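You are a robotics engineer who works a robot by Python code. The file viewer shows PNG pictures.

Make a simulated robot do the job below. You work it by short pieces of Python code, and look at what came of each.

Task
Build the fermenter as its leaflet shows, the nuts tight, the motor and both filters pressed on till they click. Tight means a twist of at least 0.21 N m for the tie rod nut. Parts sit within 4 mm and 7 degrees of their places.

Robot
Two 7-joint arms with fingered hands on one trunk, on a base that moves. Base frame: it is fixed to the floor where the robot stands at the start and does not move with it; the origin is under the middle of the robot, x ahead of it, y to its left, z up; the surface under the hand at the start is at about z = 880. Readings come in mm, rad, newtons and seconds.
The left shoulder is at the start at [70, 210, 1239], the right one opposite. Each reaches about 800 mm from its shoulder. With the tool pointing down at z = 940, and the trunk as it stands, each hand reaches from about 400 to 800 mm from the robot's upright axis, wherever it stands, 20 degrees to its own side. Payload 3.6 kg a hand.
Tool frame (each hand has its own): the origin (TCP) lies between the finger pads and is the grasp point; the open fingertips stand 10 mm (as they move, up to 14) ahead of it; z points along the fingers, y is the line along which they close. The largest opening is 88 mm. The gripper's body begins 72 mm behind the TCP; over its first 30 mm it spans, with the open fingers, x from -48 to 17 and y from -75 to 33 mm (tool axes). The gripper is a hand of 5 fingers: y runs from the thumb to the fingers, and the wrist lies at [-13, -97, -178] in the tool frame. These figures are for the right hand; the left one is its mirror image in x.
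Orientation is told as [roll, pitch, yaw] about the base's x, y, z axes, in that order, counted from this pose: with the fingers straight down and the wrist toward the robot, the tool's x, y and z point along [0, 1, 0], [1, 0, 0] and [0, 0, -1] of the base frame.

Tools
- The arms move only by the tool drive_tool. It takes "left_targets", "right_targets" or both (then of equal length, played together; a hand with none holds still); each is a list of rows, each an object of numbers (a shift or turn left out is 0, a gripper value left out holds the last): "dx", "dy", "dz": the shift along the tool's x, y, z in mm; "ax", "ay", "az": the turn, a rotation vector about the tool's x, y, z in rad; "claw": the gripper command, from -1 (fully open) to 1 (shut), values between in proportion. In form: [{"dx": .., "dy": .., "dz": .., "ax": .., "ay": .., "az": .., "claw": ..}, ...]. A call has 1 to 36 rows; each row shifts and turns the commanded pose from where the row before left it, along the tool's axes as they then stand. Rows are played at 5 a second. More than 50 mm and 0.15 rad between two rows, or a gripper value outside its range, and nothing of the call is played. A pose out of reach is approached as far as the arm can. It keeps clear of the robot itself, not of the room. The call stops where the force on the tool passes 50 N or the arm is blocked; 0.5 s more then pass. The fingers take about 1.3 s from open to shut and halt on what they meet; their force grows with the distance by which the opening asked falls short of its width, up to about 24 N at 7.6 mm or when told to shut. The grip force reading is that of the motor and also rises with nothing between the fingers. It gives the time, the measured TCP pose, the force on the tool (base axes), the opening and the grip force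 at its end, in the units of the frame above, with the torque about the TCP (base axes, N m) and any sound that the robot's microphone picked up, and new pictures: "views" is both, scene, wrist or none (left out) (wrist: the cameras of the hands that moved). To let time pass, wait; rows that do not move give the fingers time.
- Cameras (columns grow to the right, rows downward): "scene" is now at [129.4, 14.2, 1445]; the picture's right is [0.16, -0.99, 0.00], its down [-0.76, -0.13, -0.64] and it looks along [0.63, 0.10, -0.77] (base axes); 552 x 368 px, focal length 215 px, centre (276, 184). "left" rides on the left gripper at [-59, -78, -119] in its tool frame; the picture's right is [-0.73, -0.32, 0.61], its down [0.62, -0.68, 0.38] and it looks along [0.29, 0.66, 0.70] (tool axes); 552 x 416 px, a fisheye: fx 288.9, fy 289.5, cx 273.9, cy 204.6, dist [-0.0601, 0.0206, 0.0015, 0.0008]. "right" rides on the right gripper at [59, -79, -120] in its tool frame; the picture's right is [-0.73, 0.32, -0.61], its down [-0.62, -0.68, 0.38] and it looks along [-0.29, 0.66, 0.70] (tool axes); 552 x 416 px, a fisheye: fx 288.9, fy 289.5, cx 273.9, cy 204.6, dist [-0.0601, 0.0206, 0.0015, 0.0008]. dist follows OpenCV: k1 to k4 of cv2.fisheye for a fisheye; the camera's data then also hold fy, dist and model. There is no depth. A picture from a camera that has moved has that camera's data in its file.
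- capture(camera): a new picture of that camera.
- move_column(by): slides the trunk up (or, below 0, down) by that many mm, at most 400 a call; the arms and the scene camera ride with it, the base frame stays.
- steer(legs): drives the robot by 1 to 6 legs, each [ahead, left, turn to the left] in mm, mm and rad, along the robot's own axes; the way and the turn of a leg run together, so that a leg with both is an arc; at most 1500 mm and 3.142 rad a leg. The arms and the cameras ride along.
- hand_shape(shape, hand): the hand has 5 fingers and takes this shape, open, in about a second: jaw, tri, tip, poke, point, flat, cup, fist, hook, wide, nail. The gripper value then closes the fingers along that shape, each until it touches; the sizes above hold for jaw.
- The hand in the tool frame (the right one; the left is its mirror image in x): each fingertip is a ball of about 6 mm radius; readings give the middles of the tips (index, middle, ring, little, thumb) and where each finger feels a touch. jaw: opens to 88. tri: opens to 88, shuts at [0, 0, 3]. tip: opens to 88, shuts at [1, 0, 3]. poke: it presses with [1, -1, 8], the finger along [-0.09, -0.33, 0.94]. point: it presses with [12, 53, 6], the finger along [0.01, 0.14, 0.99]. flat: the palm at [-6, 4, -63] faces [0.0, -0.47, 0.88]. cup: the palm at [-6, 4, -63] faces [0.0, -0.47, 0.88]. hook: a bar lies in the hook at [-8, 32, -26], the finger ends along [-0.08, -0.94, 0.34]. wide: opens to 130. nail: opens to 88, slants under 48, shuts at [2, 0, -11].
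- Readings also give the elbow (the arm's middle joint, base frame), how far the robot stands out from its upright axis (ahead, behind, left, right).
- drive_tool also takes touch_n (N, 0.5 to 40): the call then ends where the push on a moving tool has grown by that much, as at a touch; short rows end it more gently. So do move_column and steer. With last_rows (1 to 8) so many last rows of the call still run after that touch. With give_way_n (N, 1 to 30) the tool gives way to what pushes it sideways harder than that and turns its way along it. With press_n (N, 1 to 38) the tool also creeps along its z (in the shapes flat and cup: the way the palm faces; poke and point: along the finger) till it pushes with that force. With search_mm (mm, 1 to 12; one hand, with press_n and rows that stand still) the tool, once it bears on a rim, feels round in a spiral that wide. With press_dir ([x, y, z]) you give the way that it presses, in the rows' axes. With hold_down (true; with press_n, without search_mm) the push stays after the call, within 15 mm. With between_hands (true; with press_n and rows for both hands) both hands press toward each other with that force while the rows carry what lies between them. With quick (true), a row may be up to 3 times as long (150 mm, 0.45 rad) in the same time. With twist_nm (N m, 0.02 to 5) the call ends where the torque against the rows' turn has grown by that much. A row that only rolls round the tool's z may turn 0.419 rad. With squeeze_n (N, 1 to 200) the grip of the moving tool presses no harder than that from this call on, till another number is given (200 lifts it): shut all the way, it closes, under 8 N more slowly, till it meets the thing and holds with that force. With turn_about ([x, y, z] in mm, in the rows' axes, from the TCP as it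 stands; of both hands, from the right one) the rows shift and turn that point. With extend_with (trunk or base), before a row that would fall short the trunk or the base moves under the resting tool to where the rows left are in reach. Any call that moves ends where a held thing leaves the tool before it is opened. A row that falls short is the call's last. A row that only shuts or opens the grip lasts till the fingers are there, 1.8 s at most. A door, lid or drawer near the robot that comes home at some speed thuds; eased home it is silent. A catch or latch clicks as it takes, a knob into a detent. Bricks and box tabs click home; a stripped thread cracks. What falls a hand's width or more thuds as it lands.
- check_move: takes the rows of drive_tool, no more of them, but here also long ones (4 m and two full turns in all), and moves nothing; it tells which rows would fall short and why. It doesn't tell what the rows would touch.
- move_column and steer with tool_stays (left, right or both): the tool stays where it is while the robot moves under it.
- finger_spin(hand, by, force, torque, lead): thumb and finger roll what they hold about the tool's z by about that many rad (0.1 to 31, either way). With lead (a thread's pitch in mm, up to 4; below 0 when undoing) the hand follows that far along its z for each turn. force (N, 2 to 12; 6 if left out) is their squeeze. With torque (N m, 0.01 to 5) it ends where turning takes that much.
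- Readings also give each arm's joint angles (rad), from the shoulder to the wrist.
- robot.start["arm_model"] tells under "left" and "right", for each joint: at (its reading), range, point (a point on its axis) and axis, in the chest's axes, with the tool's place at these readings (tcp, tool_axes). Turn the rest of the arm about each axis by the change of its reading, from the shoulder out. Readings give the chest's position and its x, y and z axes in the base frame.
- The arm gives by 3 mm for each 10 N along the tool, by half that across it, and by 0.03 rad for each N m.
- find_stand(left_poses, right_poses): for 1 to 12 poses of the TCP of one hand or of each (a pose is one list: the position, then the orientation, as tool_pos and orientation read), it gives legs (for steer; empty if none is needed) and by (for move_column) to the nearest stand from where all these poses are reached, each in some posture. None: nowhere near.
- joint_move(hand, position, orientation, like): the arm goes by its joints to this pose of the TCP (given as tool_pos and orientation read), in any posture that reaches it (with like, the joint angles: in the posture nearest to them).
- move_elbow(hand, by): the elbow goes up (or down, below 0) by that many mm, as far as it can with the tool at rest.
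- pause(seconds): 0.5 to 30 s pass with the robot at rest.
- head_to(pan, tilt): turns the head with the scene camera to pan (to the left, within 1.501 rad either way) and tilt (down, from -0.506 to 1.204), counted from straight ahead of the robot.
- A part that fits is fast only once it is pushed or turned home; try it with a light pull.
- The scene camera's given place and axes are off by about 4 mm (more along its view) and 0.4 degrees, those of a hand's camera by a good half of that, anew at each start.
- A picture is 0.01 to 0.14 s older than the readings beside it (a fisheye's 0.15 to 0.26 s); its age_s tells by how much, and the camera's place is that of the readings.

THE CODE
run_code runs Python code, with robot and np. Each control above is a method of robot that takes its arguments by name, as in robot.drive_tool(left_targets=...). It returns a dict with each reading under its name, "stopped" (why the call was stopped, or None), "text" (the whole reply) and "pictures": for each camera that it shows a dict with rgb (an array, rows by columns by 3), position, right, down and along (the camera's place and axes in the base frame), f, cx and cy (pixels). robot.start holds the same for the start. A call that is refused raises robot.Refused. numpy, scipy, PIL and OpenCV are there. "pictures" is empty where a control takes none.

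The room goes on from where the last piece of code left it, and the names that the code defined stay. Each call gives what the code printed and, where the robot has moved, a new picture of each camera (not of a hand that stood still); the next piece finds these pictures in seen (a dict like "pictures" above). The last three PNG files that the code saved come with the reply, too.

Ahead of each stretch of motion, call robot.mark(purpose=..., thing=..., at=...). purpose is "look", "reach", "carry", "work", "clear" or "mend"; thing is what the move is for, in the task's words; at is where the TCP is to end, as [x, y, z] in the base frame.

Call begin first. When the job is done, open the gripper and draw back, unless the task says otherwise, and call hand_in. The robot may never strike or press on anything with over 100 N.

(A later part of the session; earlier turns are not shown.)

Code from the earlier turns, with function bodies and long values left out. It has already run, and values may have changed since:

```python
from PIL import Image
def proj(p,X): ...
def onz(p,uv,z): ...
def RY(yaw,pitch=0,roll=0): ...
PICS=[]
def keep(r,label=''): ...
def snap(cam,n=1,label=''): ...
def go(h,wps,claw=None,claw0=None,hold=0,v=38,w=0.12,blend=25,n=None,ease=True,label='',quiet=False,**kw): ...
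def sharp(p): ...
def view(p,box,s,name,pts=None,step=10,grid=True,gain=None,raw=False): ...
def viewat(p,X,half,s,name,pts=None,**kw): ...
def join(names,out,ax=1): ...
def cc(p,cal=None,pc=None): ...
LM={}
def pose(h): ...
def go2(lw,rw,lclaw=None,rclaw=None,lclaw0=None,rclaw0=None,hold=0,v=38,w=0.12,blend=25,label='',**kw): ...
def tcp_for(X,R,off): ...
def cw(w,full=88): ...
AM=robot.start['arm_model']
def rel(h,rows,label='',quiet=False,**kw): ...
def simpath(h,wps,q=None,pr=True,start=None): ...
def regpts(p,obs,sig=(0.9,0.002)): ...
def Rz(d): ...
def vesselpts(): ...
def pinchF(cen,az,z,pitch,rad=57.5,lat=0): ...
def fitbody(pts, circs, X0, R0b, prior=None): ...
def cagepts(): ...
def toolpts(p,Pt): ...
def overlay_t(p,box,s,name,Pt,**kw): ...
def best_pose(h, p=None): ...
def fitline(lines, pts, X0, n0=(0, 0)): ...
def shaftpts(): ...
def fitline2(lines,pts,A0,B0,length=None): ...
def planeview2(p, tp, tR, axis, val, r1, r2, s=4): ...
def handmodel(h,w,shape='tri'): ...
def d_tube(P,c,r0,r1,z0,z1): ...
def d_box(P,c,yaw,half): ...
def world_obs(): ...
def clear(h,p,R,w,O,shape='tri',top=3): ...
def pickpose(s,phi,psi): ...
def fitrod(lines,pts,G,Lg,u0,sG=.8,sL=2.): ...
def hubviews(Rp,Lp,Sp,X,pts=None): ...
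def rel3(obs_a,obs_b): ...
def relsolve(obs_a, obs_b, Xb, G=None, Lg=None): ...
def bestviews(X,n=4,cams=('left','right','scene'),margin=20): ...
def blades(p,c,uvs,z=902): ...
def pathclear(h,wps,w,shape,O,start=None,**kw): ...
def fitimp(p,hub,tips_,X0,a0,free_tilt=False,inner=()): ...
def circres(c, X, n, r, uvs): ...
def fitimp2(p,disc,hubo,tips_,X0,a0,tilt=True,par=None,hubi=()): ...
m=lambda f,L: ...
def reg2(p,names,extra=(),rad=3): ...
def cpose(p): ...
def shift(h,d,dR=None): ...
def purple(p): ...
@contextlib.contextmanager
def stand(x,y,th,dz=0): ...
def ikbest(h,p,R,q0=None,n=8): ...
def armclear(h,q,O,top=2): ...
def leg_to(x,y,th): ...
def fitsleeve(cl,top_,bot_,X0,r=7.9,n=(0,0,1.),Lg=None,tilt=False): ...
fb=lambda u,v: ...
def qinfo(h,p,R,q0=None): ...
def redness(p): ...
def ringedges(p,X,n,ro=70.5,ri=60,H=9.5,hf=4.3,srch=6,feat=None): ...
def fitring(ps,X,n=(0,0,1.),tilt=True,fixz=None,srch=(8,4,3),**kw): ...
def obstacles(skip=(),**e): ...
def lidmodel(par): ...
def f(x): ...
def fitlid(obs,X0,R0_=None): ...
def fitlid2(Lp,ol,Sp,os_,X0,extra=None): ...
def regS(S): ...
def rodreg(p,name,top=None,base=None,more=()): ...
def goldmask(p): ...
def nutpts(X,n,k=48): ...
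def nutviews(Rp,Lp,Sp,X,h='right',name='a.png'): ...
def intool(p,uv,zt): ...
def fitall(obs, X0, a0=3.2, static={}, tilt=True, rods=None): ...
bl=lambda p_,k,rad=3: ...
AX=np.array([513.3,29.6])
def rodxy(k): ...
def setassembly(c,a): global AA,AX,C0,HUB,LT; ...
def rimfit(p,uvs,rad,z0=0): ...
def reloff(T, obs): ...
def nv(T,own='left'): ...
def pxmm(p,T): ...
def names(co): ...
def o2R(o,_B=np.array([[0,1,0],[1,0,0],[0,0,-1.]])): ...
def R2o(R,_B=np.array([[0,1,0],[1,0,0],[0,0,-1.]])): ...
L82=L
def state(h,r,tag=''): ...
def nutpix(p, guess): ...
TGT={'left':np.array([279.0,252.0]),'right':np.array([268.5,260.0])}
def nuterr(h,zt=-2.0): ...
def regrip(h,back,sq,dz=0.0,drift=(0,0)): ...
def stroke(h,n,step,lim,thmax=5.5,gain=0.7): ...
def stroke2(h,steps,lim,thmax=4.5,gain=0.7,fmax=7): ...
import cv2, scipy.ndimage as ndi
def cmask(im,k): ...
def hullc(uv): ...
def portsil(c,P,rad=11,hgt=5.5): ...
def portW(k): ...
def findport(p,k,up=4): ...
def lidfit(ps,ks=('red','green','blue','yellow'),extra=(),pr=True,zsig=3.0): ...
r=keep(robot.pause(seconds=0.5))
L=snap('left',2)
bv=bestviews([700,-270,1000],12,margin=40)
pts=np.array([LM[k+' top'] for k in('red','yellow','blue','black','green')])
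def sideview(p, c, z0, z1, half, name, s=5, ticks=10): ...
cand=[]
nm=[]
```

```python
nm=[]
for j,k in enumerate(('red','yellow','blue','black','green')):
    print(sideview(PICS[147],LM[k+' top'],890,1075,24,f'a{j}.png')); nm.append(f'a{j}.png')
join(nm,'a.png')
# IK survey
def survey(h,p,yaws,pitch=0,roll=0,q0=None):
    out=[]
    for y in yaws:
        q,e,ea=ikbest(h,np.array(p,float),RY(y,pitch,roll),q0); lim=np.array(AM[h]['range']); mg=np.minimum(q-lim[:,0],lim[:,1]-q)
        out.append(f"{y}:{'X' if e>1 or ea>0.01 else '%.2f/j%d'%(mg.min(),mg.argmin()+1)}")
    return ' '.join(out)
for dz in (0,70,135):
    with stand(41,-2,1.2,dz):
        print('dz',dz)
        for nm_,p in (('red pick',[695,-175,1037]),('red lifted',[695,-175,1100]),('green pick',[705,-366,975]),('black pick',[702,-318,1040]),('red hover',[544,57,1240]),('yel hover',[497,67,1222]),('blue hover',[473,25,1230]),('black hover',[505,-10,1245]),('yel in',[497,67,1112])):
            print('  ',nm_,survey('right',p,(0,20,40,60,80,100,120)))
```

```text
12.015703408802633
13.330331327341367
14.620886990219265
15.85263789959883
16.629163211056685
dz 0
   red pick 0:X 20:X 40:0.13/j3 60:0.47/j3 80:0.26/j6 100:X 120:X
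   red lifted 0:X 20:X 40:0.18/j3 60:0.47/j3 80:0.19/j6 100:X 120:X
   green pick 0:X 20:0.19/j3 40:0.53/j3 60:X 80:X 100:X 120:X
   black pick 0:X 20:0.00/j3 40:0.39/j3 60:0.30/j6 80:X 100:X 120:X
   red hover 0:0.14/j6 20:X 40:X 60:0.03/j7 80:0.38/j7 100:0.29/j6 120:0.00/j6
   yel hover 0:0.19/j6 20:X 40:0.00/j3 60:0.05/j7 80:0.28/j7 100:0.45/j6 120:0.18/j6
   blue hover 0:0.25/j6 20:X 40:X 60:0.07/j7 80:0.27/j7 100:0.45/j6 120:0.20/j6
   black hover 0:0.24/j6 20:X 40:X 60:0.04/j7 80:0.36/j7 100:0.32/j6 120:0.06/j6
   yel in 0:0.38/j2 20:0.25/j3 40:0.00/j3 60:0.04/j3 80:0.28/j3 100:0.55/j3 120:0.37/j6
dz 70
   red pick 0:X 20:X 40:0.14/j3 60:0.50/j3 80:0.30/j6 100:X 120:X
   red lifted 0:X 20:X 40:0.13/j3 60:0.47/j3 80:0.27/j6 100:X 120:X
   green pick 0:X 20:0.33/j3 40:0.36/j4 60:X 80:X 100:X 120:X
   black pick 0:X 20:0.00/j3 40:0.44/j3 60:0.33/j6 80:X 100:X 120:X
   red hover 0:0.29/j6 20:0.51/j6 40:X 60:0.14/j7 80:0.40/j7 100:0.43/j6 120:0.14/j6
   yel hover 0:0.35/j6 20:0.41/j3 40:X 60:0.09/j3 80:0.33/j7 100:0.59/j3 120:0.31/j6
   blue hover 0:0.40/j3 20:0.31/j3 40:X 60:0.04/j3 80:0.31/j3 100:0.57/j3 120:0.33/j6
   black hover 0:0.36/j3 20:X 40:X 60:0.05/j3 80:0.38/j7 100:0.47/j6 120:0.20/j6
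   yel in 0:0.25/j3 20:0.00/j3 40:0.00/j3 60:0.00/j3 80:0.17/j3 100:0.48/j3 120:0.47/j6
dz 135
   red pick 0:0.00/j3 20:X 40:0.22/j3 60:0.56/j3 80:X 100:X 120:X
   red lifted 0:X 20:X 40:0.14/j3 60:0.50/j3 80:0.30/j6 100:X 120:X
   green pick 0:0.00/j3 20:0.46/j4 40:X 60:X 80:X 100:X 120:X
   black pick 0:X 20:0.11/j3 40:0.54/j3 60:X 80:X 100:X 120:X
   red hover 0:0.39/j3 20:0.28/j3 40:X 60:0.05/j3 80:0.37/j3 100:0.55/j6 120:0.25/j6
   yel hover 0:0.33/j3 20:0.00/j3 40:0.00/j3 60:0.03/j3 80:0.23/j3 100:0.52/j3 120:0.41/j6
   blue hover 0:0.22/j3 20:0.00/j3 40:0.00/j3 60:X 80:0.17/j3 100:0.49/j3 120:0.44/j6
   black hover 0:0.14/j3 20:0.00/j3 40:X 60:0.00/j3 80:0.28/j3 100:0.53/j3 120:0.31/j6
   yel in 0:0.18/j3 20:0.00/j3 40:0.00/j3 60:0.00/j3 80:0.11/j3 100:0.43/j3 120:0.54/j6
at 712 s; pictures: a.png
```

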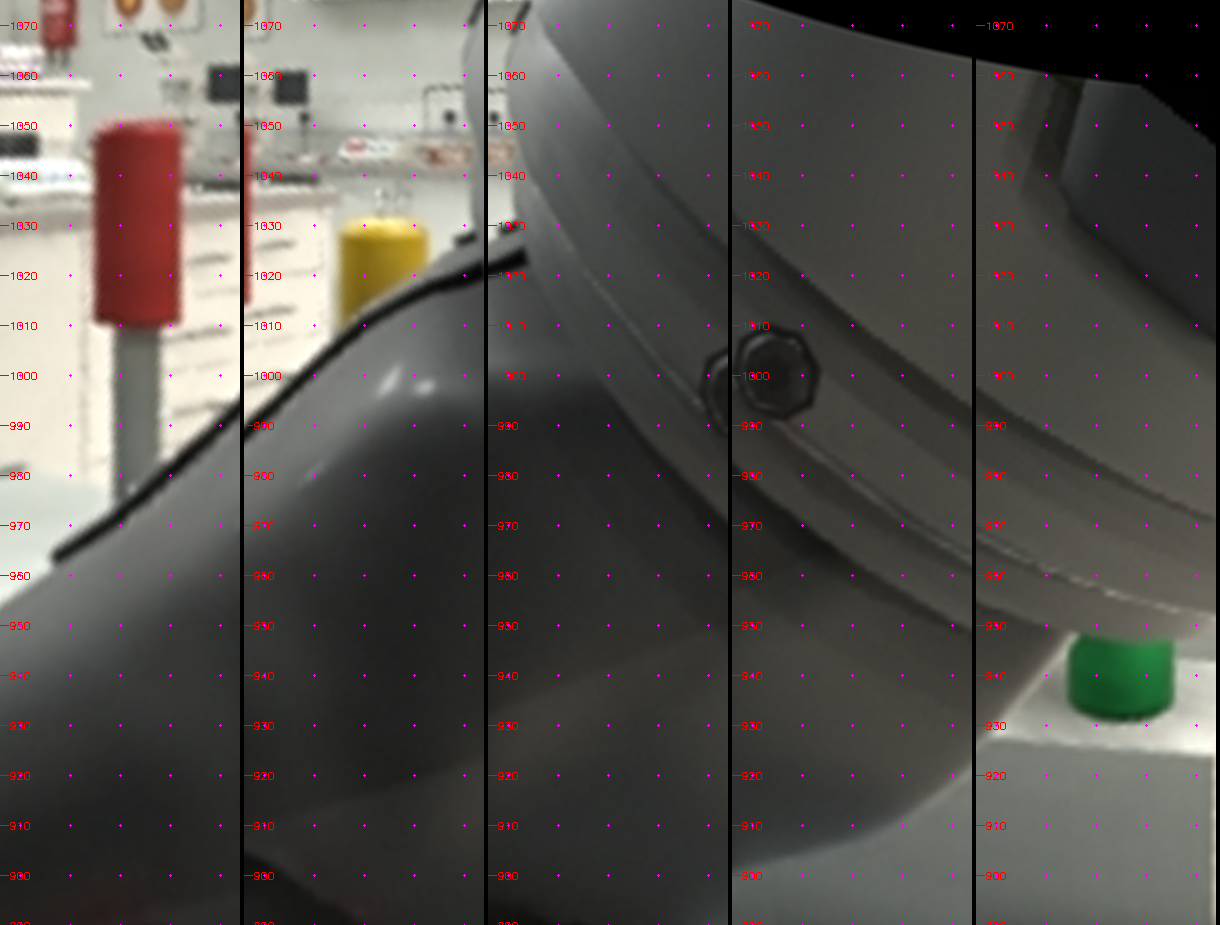

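```python
robot.mark(purpose='clear',thing='tie rod nut',at=[524,205,1150])
r=rel('left',[dict(claw=cw(37))],views='none',quiet=True)
setassembly(np.array([512.6,29.3]),6.1)
tube=lambda c,r_,z0,z1:(lambda P:d_tube(P,c,0,r_,z0,z1))
def lidobs(placed=()):
    E={'nut '+k:tube(rodxy(k),14.5,1075,1094) for k in('far','left','right')}
    E['lid']=tube(AX,98,1066,1075); E['lidhub']=tube(AX,13.5,1075,1095)
    DIM={'red':(8.7,1120),'yellow':(8.7,1120),'blue':(8.7,1120),'black':(8.3,1103),'green':(10,1131)}
    for k in DIM:
        E['port '+k]=tube(portW(k),11,1075,1080.6)
        if k in placed:
            E['in '+k]=tube(portW(k),DIM[k][0],1080,DIM[k][1])
            if k in('black','green'): E['nip '+k]=tube(portW(k),2.5,1080,DIM[k][1]+8)
    if 'motor' in placed: E['in motor']=tube(AX,19.5,1085,1178)
    return E
def OB(placed=(),skip=()):
    O=obstacles(list(skip)+['mat','ports'],**lidobs(placed))
    for k in placed: O.pop(k,None)
    return O
robot.mark(purpose='reach',thing='red probe',at=[695,-175,1042])
pl,Rl=pose('left'); pr,Rr=pose('right'); RT=LM['red top']
lw=[(pl+[0,0,28],Rl),(np.array([575,130,1145.]),RY(-60)),(np.array([530,205,1145.]),RY(-60,-8))]
rw=[(np.array([590,-125,1125.]),RY(88)),(np.array([RT[0],RT[1],1088.]),RY(60)),(np.array([RT[0],RT[1],1072.]),RY(60))]
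pathclear('left',lw,37,'tri',OB(skip=['rod far top'])); pathclear('right',rw,36,'tri',OB()); simpath('right',rw)
r=go2(lw,rw,rclaw=cw(36),blend=18,hold=1,views='none')
R=snap('right',3); L=snap('left',3); S=snap('scene',3)
view(R,(186,205,316,335),7,'a.png',np.array([RT,LM['yellow top']])); print(cpose(R)[0],proj(cc(R),RT))
```

```text
nut far (4.2, 0, [596, 39, 1090], [0, -24, 2])
   lid (6.9, 0, [596, 39, 1090], [0, -24, 2])
   gasket (15.9, 0, [596, 39, 1090], [0, -24, 2])
   glass (22.0, 0, [596, 39, 1090], [0, -24, 2])
   port red (26.9, 1, [596, 39, 1096], [0, -24, 2])
   red (21.1, 32, [695, -175, 1072], [0, -24, 2])
   nut right (26.2, 2, [513, -82, 1128], [7, 24, 2])
   rod right top (26.4, 1, [506, -78, 1128], [7, 24, 2])
   yellow (40.6, 32, [695, -175, 1072], [0, -24, 2])
   lid (44.6, 5, [533, -93, 1127], [-7, 24, 2])
[ 590. -125. 1125.] [ 1.95  0.69 -2.03  1.46 -0.7   1.01  2.09] 0.0 0.0 elbow [ 359. -384. 1344.] cam [ 528. -201. 1244.]
[ 695. -175. 1088.] [ 1.83  0.58 -2.1   1.07 -0.7   0.87  2.27] 0.0 0.0 elbow [ 384. -354. 1319.] cam [ 605. -214. 1208.]
[ 695. -175. 1072.] [ 1.8   0.58 -2.1   1.06 -0.7   0.84  2.26] 0.0 0.0 elbow [ 386. -354. 1311.] cam [ 605. -214. 1192.]
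left pos [532.0, 203.8, 1146.6] ori [ -0.2  -8.3 -59.9] F [-0.5, 0.1, 0.1] T [-0.03, 0.04, -0.01] w 36.5 gf 0.1
right pos [695.0, -173.1, 1071.1] ori [-0.1  0.3 59.8] F [-0.2, 0.4, -0.1] T [0.02, -0.01, 0.0] w 36.1 gf 0.0
t 716.5 stopped: None ["left joints allow a turn about the tool's z of: [1.047, -2.793]", "right joints allow a turn about the tool's z of: [0.524, -0.524]"]
[ 693.71 -175.59 1072.09] [[242.07 269.69]]
at 717 s; pictures: scene, right, left, a.png
```

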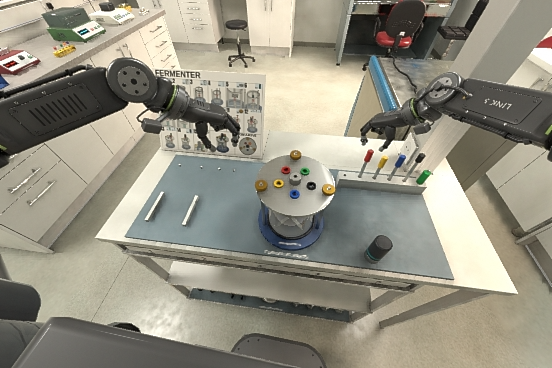

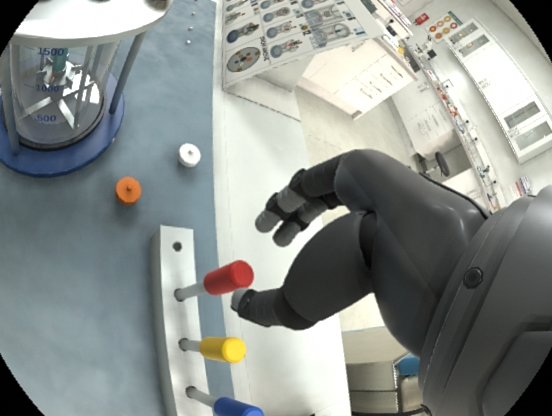

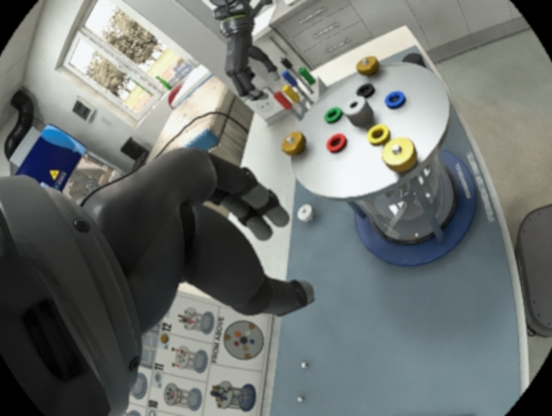

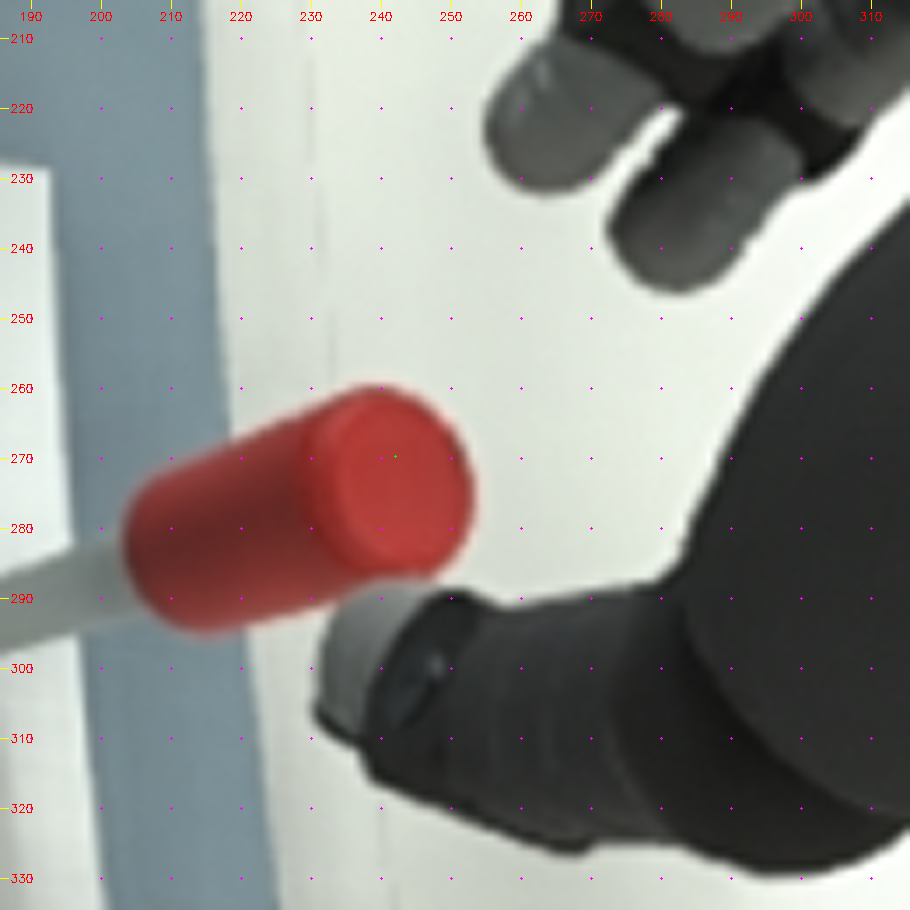

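```python
names_=['white','orange','shaft hole','red hole','yellow hole','blue hole','yellow top','red top']
P_=np.array([LM[k] for k in names_]); print(proj(cc(R),P_).round(1))
view(R,(110,140,210,260),8,'a1.png',P_); view(R,(160,280,260,400),8,'a2.png',P_); join(['a1.png','a2.png'],'a.png')
viewat(S,np.array([698,-230,1010]),36,13,'b.png',np.array([LM[k+' top'] for k in('red','yellow','blue','black','green')]))
```

```text
[[191.2 149.7]
 [129.2 185.5]
 [177.5 244. ]
 [179.7 292.3]
 [183.5 341.2]
 [190.8 389.2]
 [234.7 346.7]
 [242.1 269.7]]
at 717 s; pictures: a.png, b.png
```

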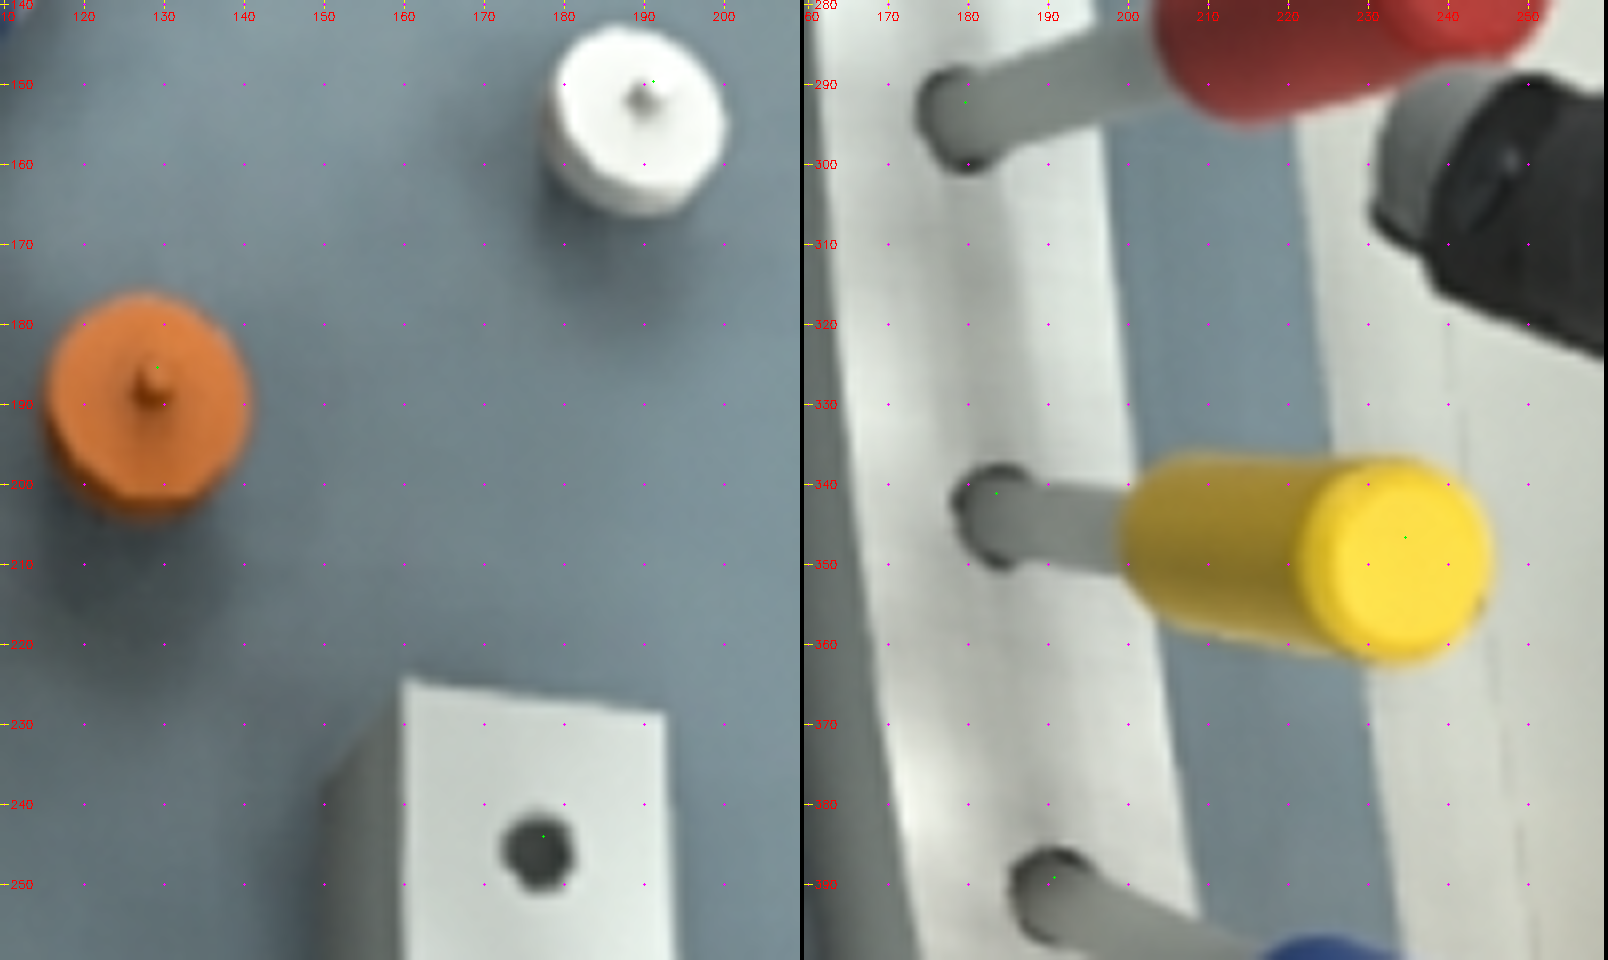

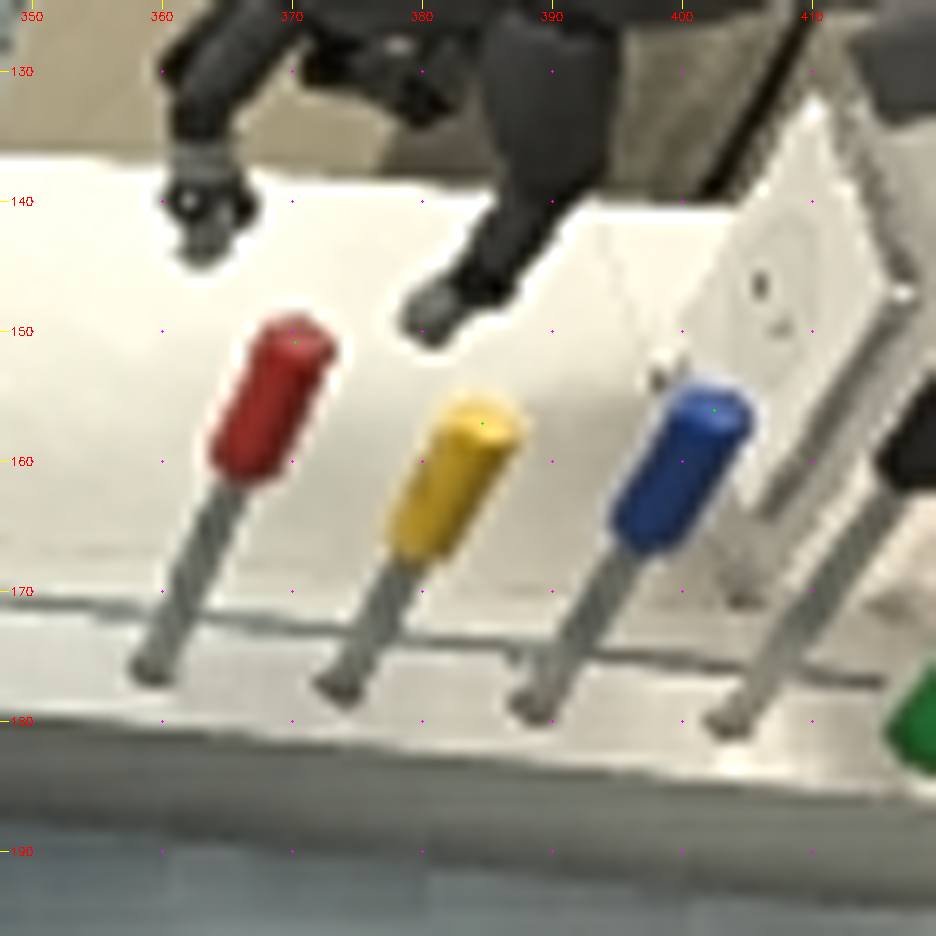

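```python
regpts(R,[(LM['white'],(190.8,151.0)),(LM['orange'],(129,186.8)),(LM['shaft hole'],(176.8,246)),(LM['red hole'],(179.3,294.4)),(LM['yellow hole'],(183.7,344)),(LM['blue hole'],(190.6,391.6)),(LM['yellow top'],(235,349.6)),(LM['red top'],(242.3,274.5))],sig=(2.5,0.003))
pc,Rc=cpose(R); top=onz(cc(R),(242.3,274.5),RT[2]); print(pc,top)
GOFF=np.array([-0.7,0.3,-8.0])
tg=tcp_for(top,Rc,GOFF); d=tg-pc; print(d)
r=go('right',[shift('right',[d[0],d[1],-12]),shift('right',d)],claw=cw(31),v=14,hold=1,views='none')
R=snap('right',2); view(R,(206,205,316,315),8,'a.png'); pc,Rc=cpose(R); print(pc, proj(cc(R),pc+Rc@GOFF))
```

```text
reg right [-0.45 -2.05  1.25] [-0.01  0.07 -0.06] res [ 0.2 -0.1 -0.3  0.3  0.4  0.1  0.2  0.2 -0.3 -0.4  0.1 -0.1 -0.1  0.6 -0.  -1.1]
[ 693.84 -173.21 1071.83] [ 695.31 -175.77 1047.41]
[  0.7   -2.51 -32.42]
right pos [695.9, -176.2, 1039.4] ori [-0.1  0.3 59.8] F [-0.4, -0.1, 0.2] T [0.01, 0.02, -0.03] w 31.8 gf 0.0
t 717.8 stopped: None ["right joints allow a turn about the tool's z of: [0.524, -0.524]"]
[ 694.96 -177.12 1039.26] [[273.71 257.72]]
at 718 s; pictures: scene, right, a.png
```

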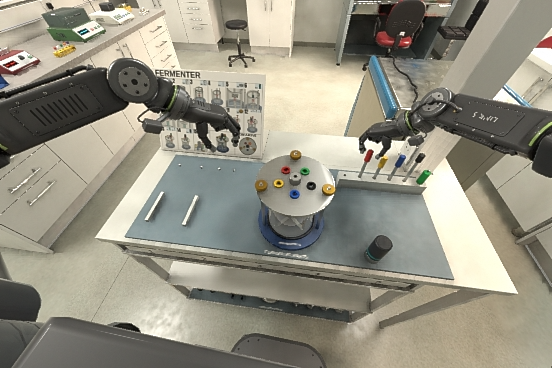

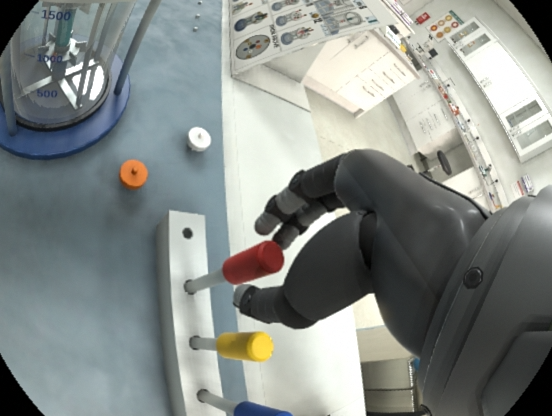

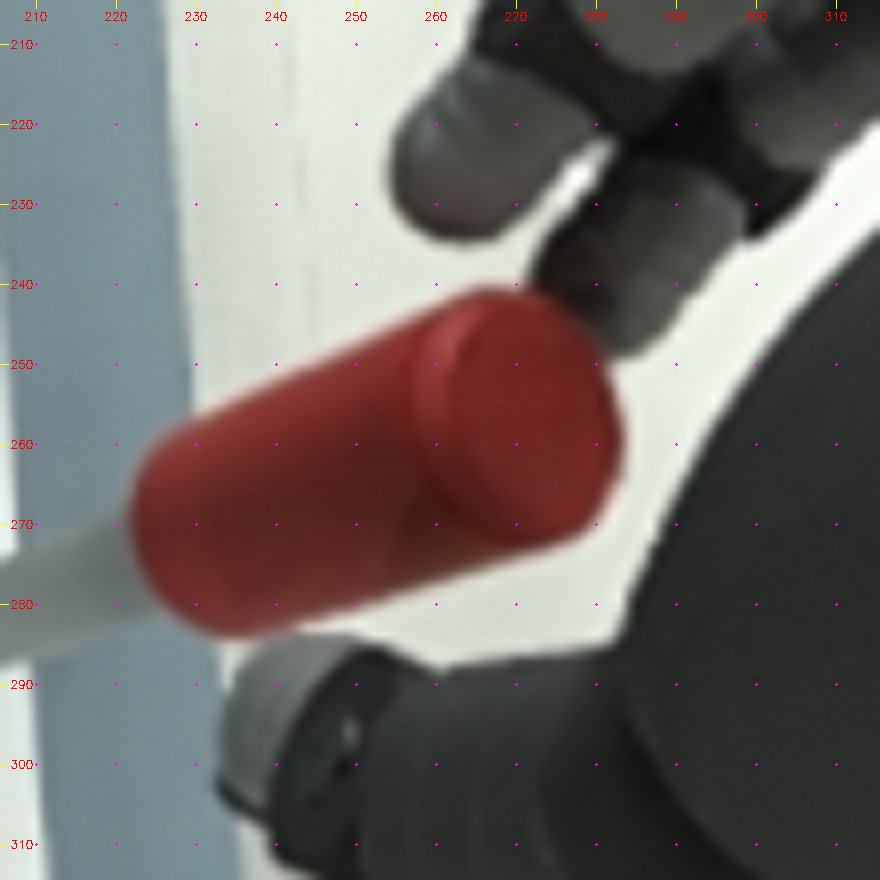

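```python
r=rel('right',[dict(dx=0.8,claw=cw(27)),dict(claw=1)],squeeze_n=10,views='none',quiet=True); state('right',r,'closed'); print(r.get('right_touch'))
R=snap('right',2); Rg=R
robot.mark(purpose='carry',thing='red probe',at=[543,57,1112])
pr,Rr=pose('right'); PW=portW('red')
assert 10<r['right_grip_width']<19
rw=[(pr+[0,0,62],Rr),(np.array([640,-120,1225.]),RY(74)),(np.array([PW[0],PW[1],1250.]),RY(92))]
simpath('right',rw)
r=go('right',[(pr+[0,0,58],Rr)],v=20,views='none',touch_n=None) if False else None
view(R,(206,205,316,315),8,'a.png')
```

```text
closed yaw 59.8 p [ 694.9 -177.1 1038.7] Ftool [ 0.1  0.2 -0.5] Tz -0.02 w 13.5 idx [ 6.3 11.8  2.9] mid [-7.6 10.8  2.9] th [ -0.1 -13.5   1.8] 
[[6.6, 8.5, 2.7], [-4.0, 8.5, 3.5], None, None, [0.0, -8.8, 1.6]]
[ 695. -177. 1101.] [ 1.84  0.58 -2.09  1.07 -0.72  0.89  2.29] 0.0 0.0 elbow [ 382. -355. 1325.] cam [ 605. -215. 1221.]
[ 640. -120. 1225.] [ 2.07  0.56 -2.01  1.19 -0.67  1.12  2.31] 0.0 0.0 elbow [ 365. -349. 1385.] cam [ 562. -179. 1344.]
[ 543.   57. 1250.] [ 2.12  0.3  -1.89  1.36 -0.62  1.04  2.41] 0.0 0.0 elbow [ 378. -270. 1417.] cam [ 487.  -24. 1370.]
at 720 s; pictures: scene, right, a.png
```

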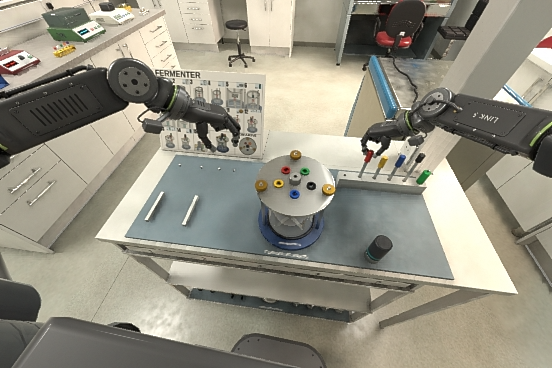

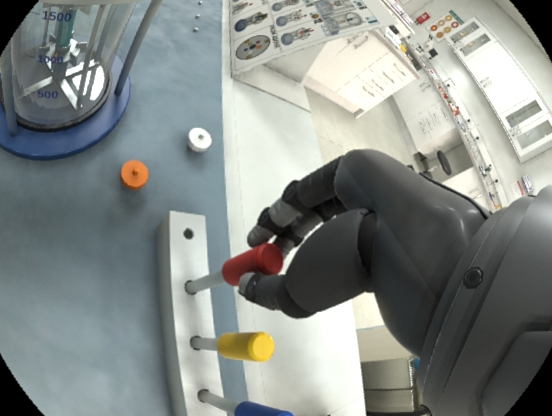

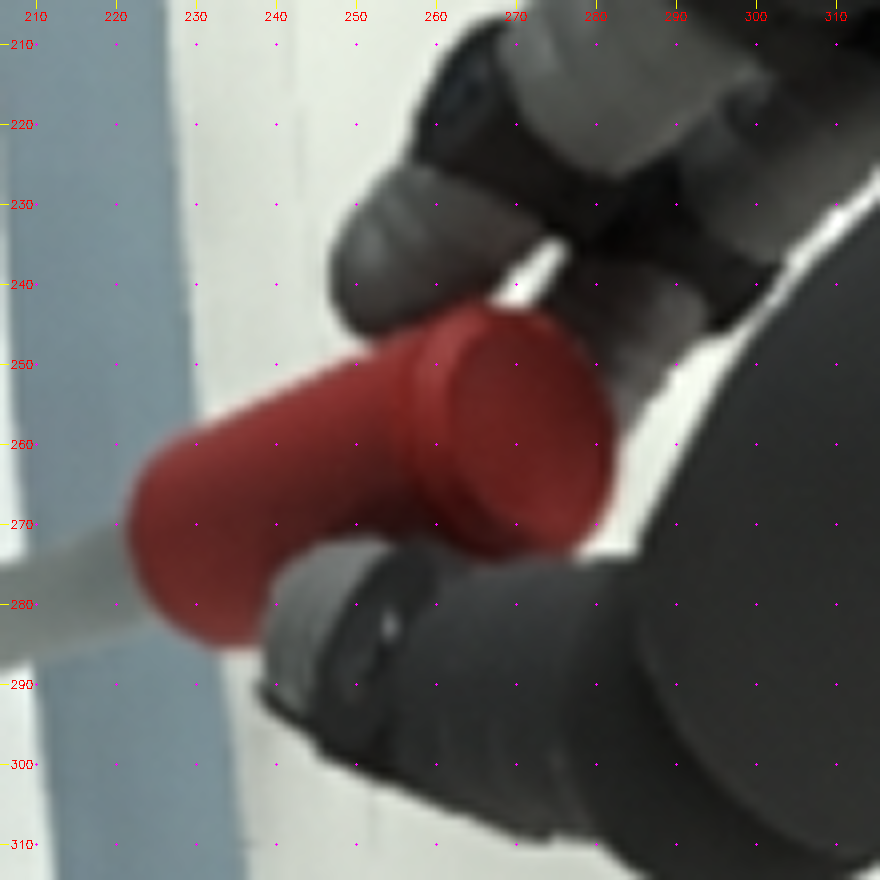

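```python
rw=[(pr+[0,0,70],Rr),(np.array([655,-135,1235.]),RY(70)),(np.array([570,0,1256.]),RY(88)),(np.array([PW[0],PW[1],1250.]),RY(92))]
r=go('right',rw,v=32,blend=14,hold=2,views='none')
R=snap('right',3); L=snap('left',3); S=snap('scene',3)
def tipviews(k,length,name='a.png'):
    PW=portW(k); pc,Rc=cpose(R); tp=pc+Rc@np.array([0,0,length]); P_=np.array([PW,tp]); X_=(PW+tp)/2
    viewat(R,X_,24,13,'a1.png',P_); viewat(L,X_,24,13,'a2.png',P_); viewat(S,X_,16,19,'a3.png',P_); join(['a1.png','a2.png','a3.png'],name)
tipviews('red',150); print(cpose(R)[0])
```

```text
right pos [542.0, 56.6, 1251.3] ori [ 0.1 -0.3 92.1] F [0.0, 0.1, -0.9] T [-0.02, 0.02, -0.04] w 10.2 gf 7.0
t 724.5 stopped: None ["right joints allow a turn about the tool's z of: [0.873, -0.524]"]
[ 542.28   54.85 1252.22]
at 725 s; pictures: scene, right, a.png
```

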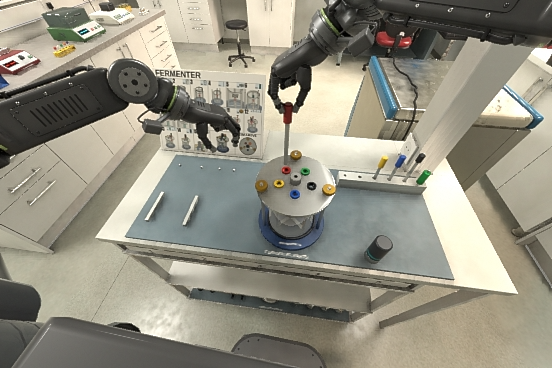

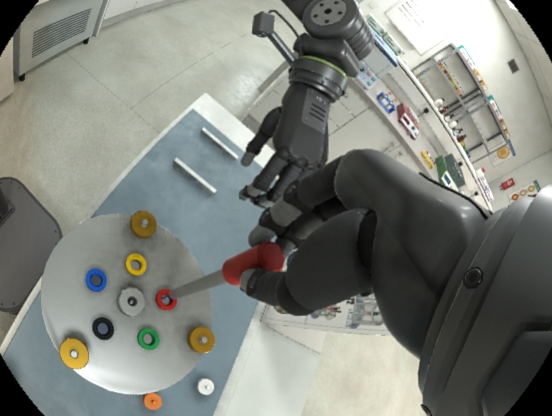

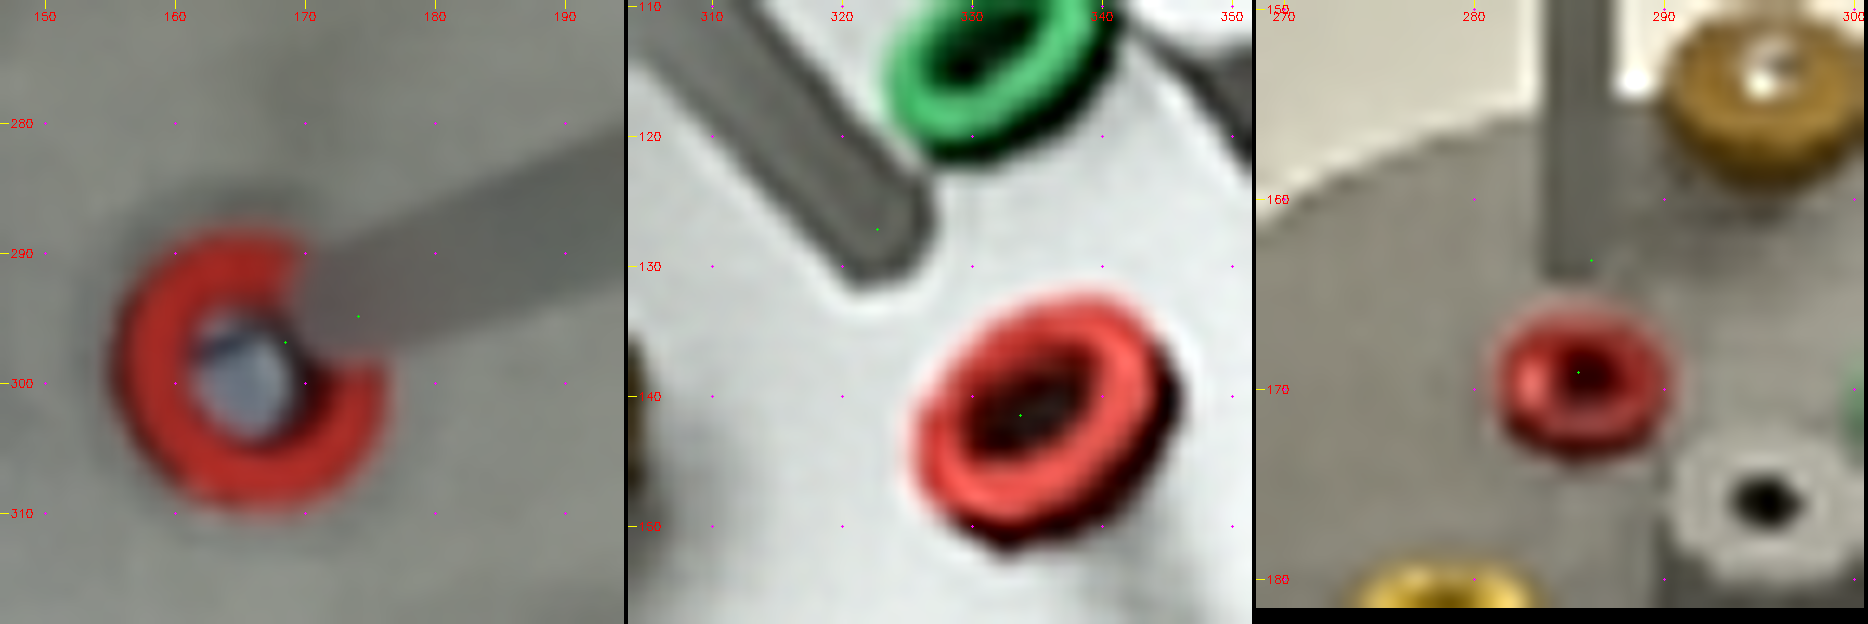

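```python
print(r['right_fingertips'],r.get('right_touch'))
d=reloff(PW,[(R,(166.6,298.7),(172.7,294.0)),(L,(334.3,140.4),(323.6,128.0)),(S,(285.8,169.3),(285.3,163.2))])
view(Rg,(206,205,316,315),6,'a1.png'); view(R,(206,205,316,315),6,'a2.png'); join(['a1.png','a2.png'],'a.png')
sideview(L,PW,1070,1260,24,'b1.png'); sideview(S,PW,1070,1260,24,'b2.png'); join(['b1.png','b2.png'],'b.png')
```

```text
[[6.3, 11.8, 2.9], [-8.6, 11.2, 4.9], [-21.1, -4.4, -55.0], [-30.6, -5.1, -58.3], [-0.1, -12.9, 2.9]] [[5.8, 7.7, 2.7], [-4.6, 6.5, 3.5], None, None, [-0.8, -7.7, 3.4]]
offset [-1.19  1.97 21.68] res [ 0.9  0.2  0.3 -0.5 -0.2  0.9]
at 725 s; pictures: a.png, b.png
```

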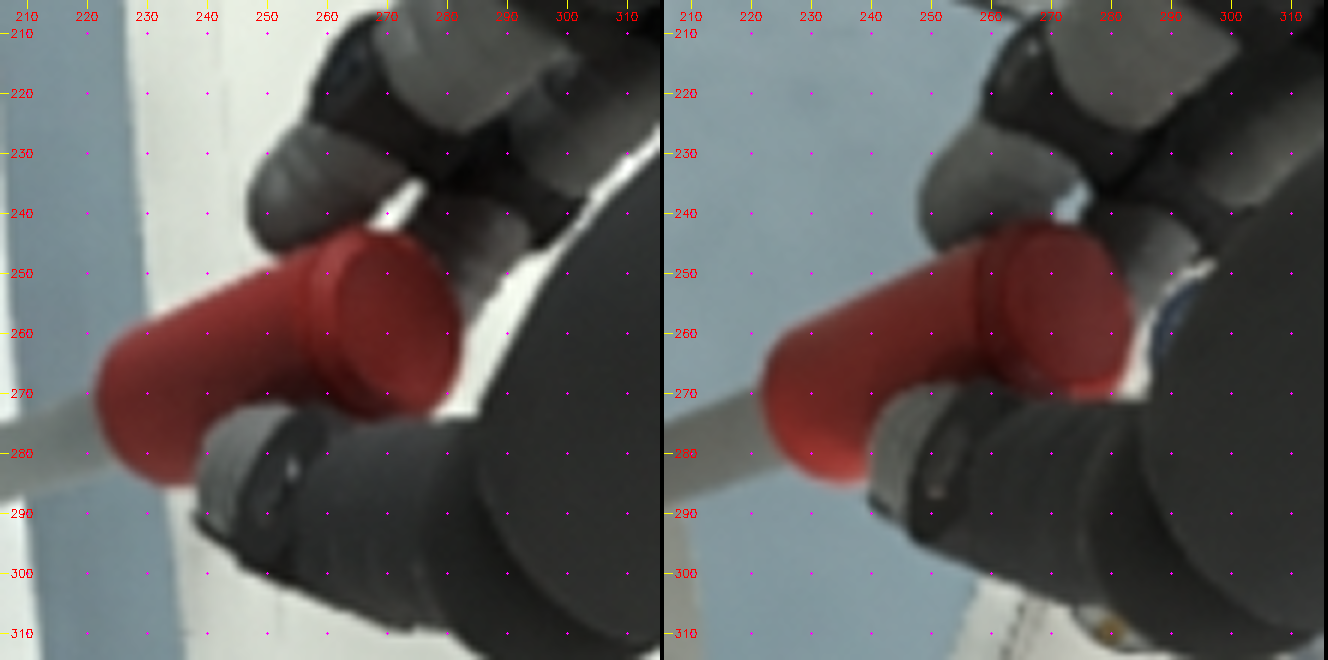

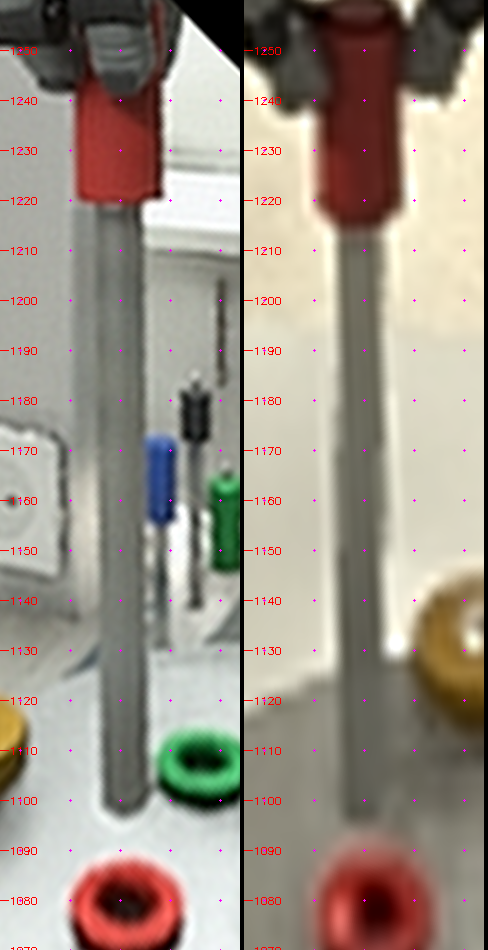

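```python
pa=pose('right')[0]
r=go('right',[shift('right',[1.2,-2.0,-8]),shift('right',[1.2,-2.0,-146])],v=5,blend=4,ease=False,touch_n=3,views='none')
print(pose('right')[0]-pa)
R=snap('right',2); L=snap('left',3); S=snap('scene',3)
def seatviews(k,z1=1150,name='a.png'):
    PW=portW(k); sideview(L,PW,1060,z1,30,'b1.png',s=7); sideview(S,PW,1060,z1,30,'b2.png',s=7); view(R,(196,205,306,315),6,'b3.png'); join(['b1.png','b2.png','b3.png'],name)
seatviews('red')
```

```text
right pos [543.6, 55.3, 1109.5] ori [ 0.1 -0.3 92.1] F [0.3, -0.4, -0.1] T [0.0, 0.0, 0.0] w 11.9 gf 8.4
t 731.2 stopped: stopped in row 30 (right hand): the force on the tool changed by as much as was asked; the commanded pose now lies on the row's line, as far along as the tool got ["right joints allow a turn about the tool's z of: [0.698, -0.698]", "stopped in row 30 (right hand): the force on the tool changed by as much as was asked; the commanded pose now lies on the row's line, as far along as the tool got"]
[   1.6   -1.3 -141.8]
at 731 s; pictures: scene, right, a.png
```

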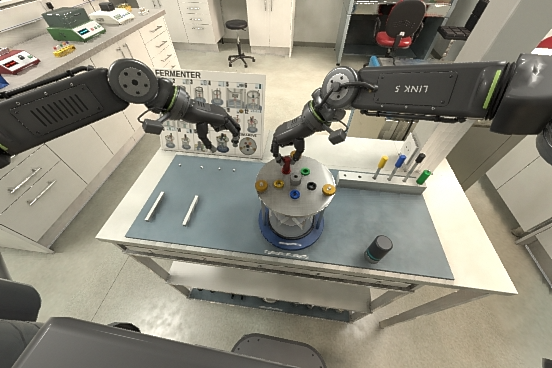

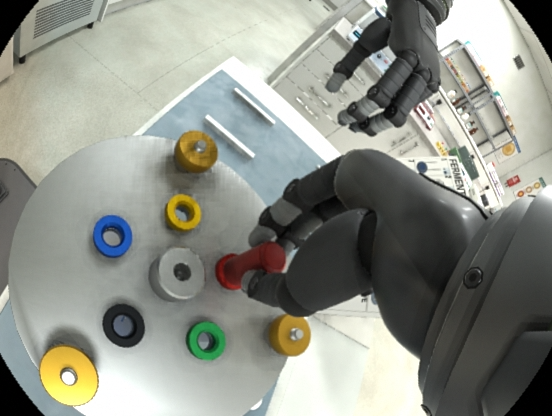

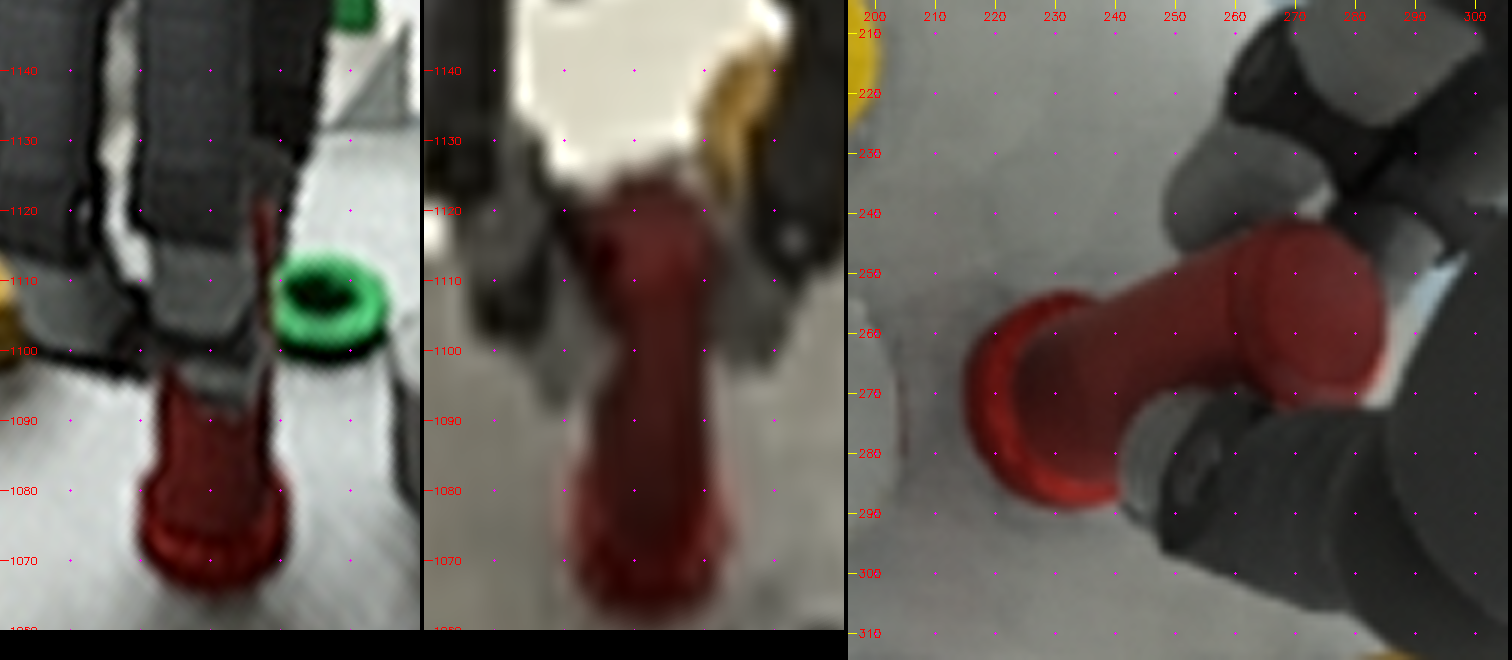

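```python
PLACED=['red']
def torack(k,yaw,above=24,w=34,top=None,nip=0):
    T_=LM[k+' top']; pr,Rr=pose('right')
    robot.mark(purpose='clear',thing=last+' probe' if last in('red','yellow','blue') else last,at=(pr+[0,0,35]).round().tolist())
    rel('right',[dict(claw=cw(31))],views='none',quiet=True)
    robot.mark(purpose='reach',thing=THING[k],at=(T_-[0,0,8+nip]).round().tolist())
    rw=[(pr+[0,0,40],Rr),(np.array([620,-90,1155.]),RY((yaw+92)/2)),(np.array([T_[0]-6,T_[1]+6,max(T_[2]+above+22,1090)]),RY(yaw)),(np.array([T_[0],T_[1],T_[2]+above]),RY(yaw))]
    pathclear('right',rw,w,'tri',OB(PLACED)); q=simpath('right',rw,pr=False); print(q.round(2),armclear('right',q,OB(PLACED)))
    r=go('right',rw,claw=cw(w),blend=20,hold=1,views='none'); return r
THING={'red':'red probe','yellow':'yellow probe','blue':'blue probe','black':'black sparger','green':'green condenser'}
last='red'
for y in (45,55,65):
    print(y,clear('right',LM['yellow top']-[0,0,8],RY(y),32,OB(PLACED,skip=['yellow'])),qinfo('right',LM['yellow top']-[0,0,8],RY(y),np.array([1.8,0.58,-2.1,1.06,-0.7,0.84,2.26]))[1])
r=torack('yellow',56)
R=snap('right',3); S=snap('scene',3); L=snap('left',2)
names_=['white','orange','shaft hole','red hole','yellow hole','blue hole','yellow top','blue top']
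P_=np.array([LM[k] for k in names_]); print(proj(cc(R),P_).round(1))
view(R,(110,90,230,270),5,'a1.png',P_); view(R,(160,240,280,400),6,'a2.png',P_); join(['a1.png','a2.png'],'a.png')
```

```text
45 [(21.5, 'blue', [2, -29, -12]), (54.4, 'black', [-31, -7, -47]), (78.8, 'rack', [0, -22, 2])] [ 1.77  0.65 -2.22  1.13 -0.74  0.62  2.44] err 0.0 margin 0.34 j3
55 [(16.5, 'blue', [2, -29, -12]), (54.5, 'black', [-25, -38, -93]), (67.8, 'post', [-13, -97, -178])] [ 1.69  0.64 -2.1   1.01 -0.69  0.78  2.19] err 0.0 margin 0.47 j3
65 [(11.6, 'blue', [2, -29, -12]), (50.8, 'post', [-13, -97, -178]), (51.0, 'black', [5, -31, -43])] [ 1.63  0.59 -2.02  0.86 -0.64  0.95  1.96] err 0.0 margin 0.46 j6
   in red (8.2, 0, [543, 55, 1114], [7, 23, 2])
   lidhub (18.7, 0, [543, 55, 1114], [0, -23, 2])
   yellow (20.1, 51, [697, -223, 1053], [0, -23, 2])
   blue (21.5, 51, [697, -223, 1053], [0, -23, 2])
   port green (27.5, 0, [543, 55, 1114], [0, -23, 2])
[ 1.75  0.64 -2.1   1.02 -0.69  0.84  2.21] [(70.5, 'post'), (130.7, 'black')]
right pos [697.4, -223.2, 1056.2] ori [-0.2  0.1 56.1] F [0.0, -0.1, 0.6] T [0.03, 0.03, 0.04] w 34.3 gf 0.0
t 736.4 stopped: None ["right joints allow a turn about the tool's z of: [0.524, -0.349]"]
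[[185.2 109.8]
 [126.  141. ]
 [174.3 191.7]
 [177.3 238.5]
 [182.1 289. ]
 [191.  341.4]
 [236.2 270.2]
 [259.4 346. ]]
at 736 s; pictures: scene, right, a.png
```

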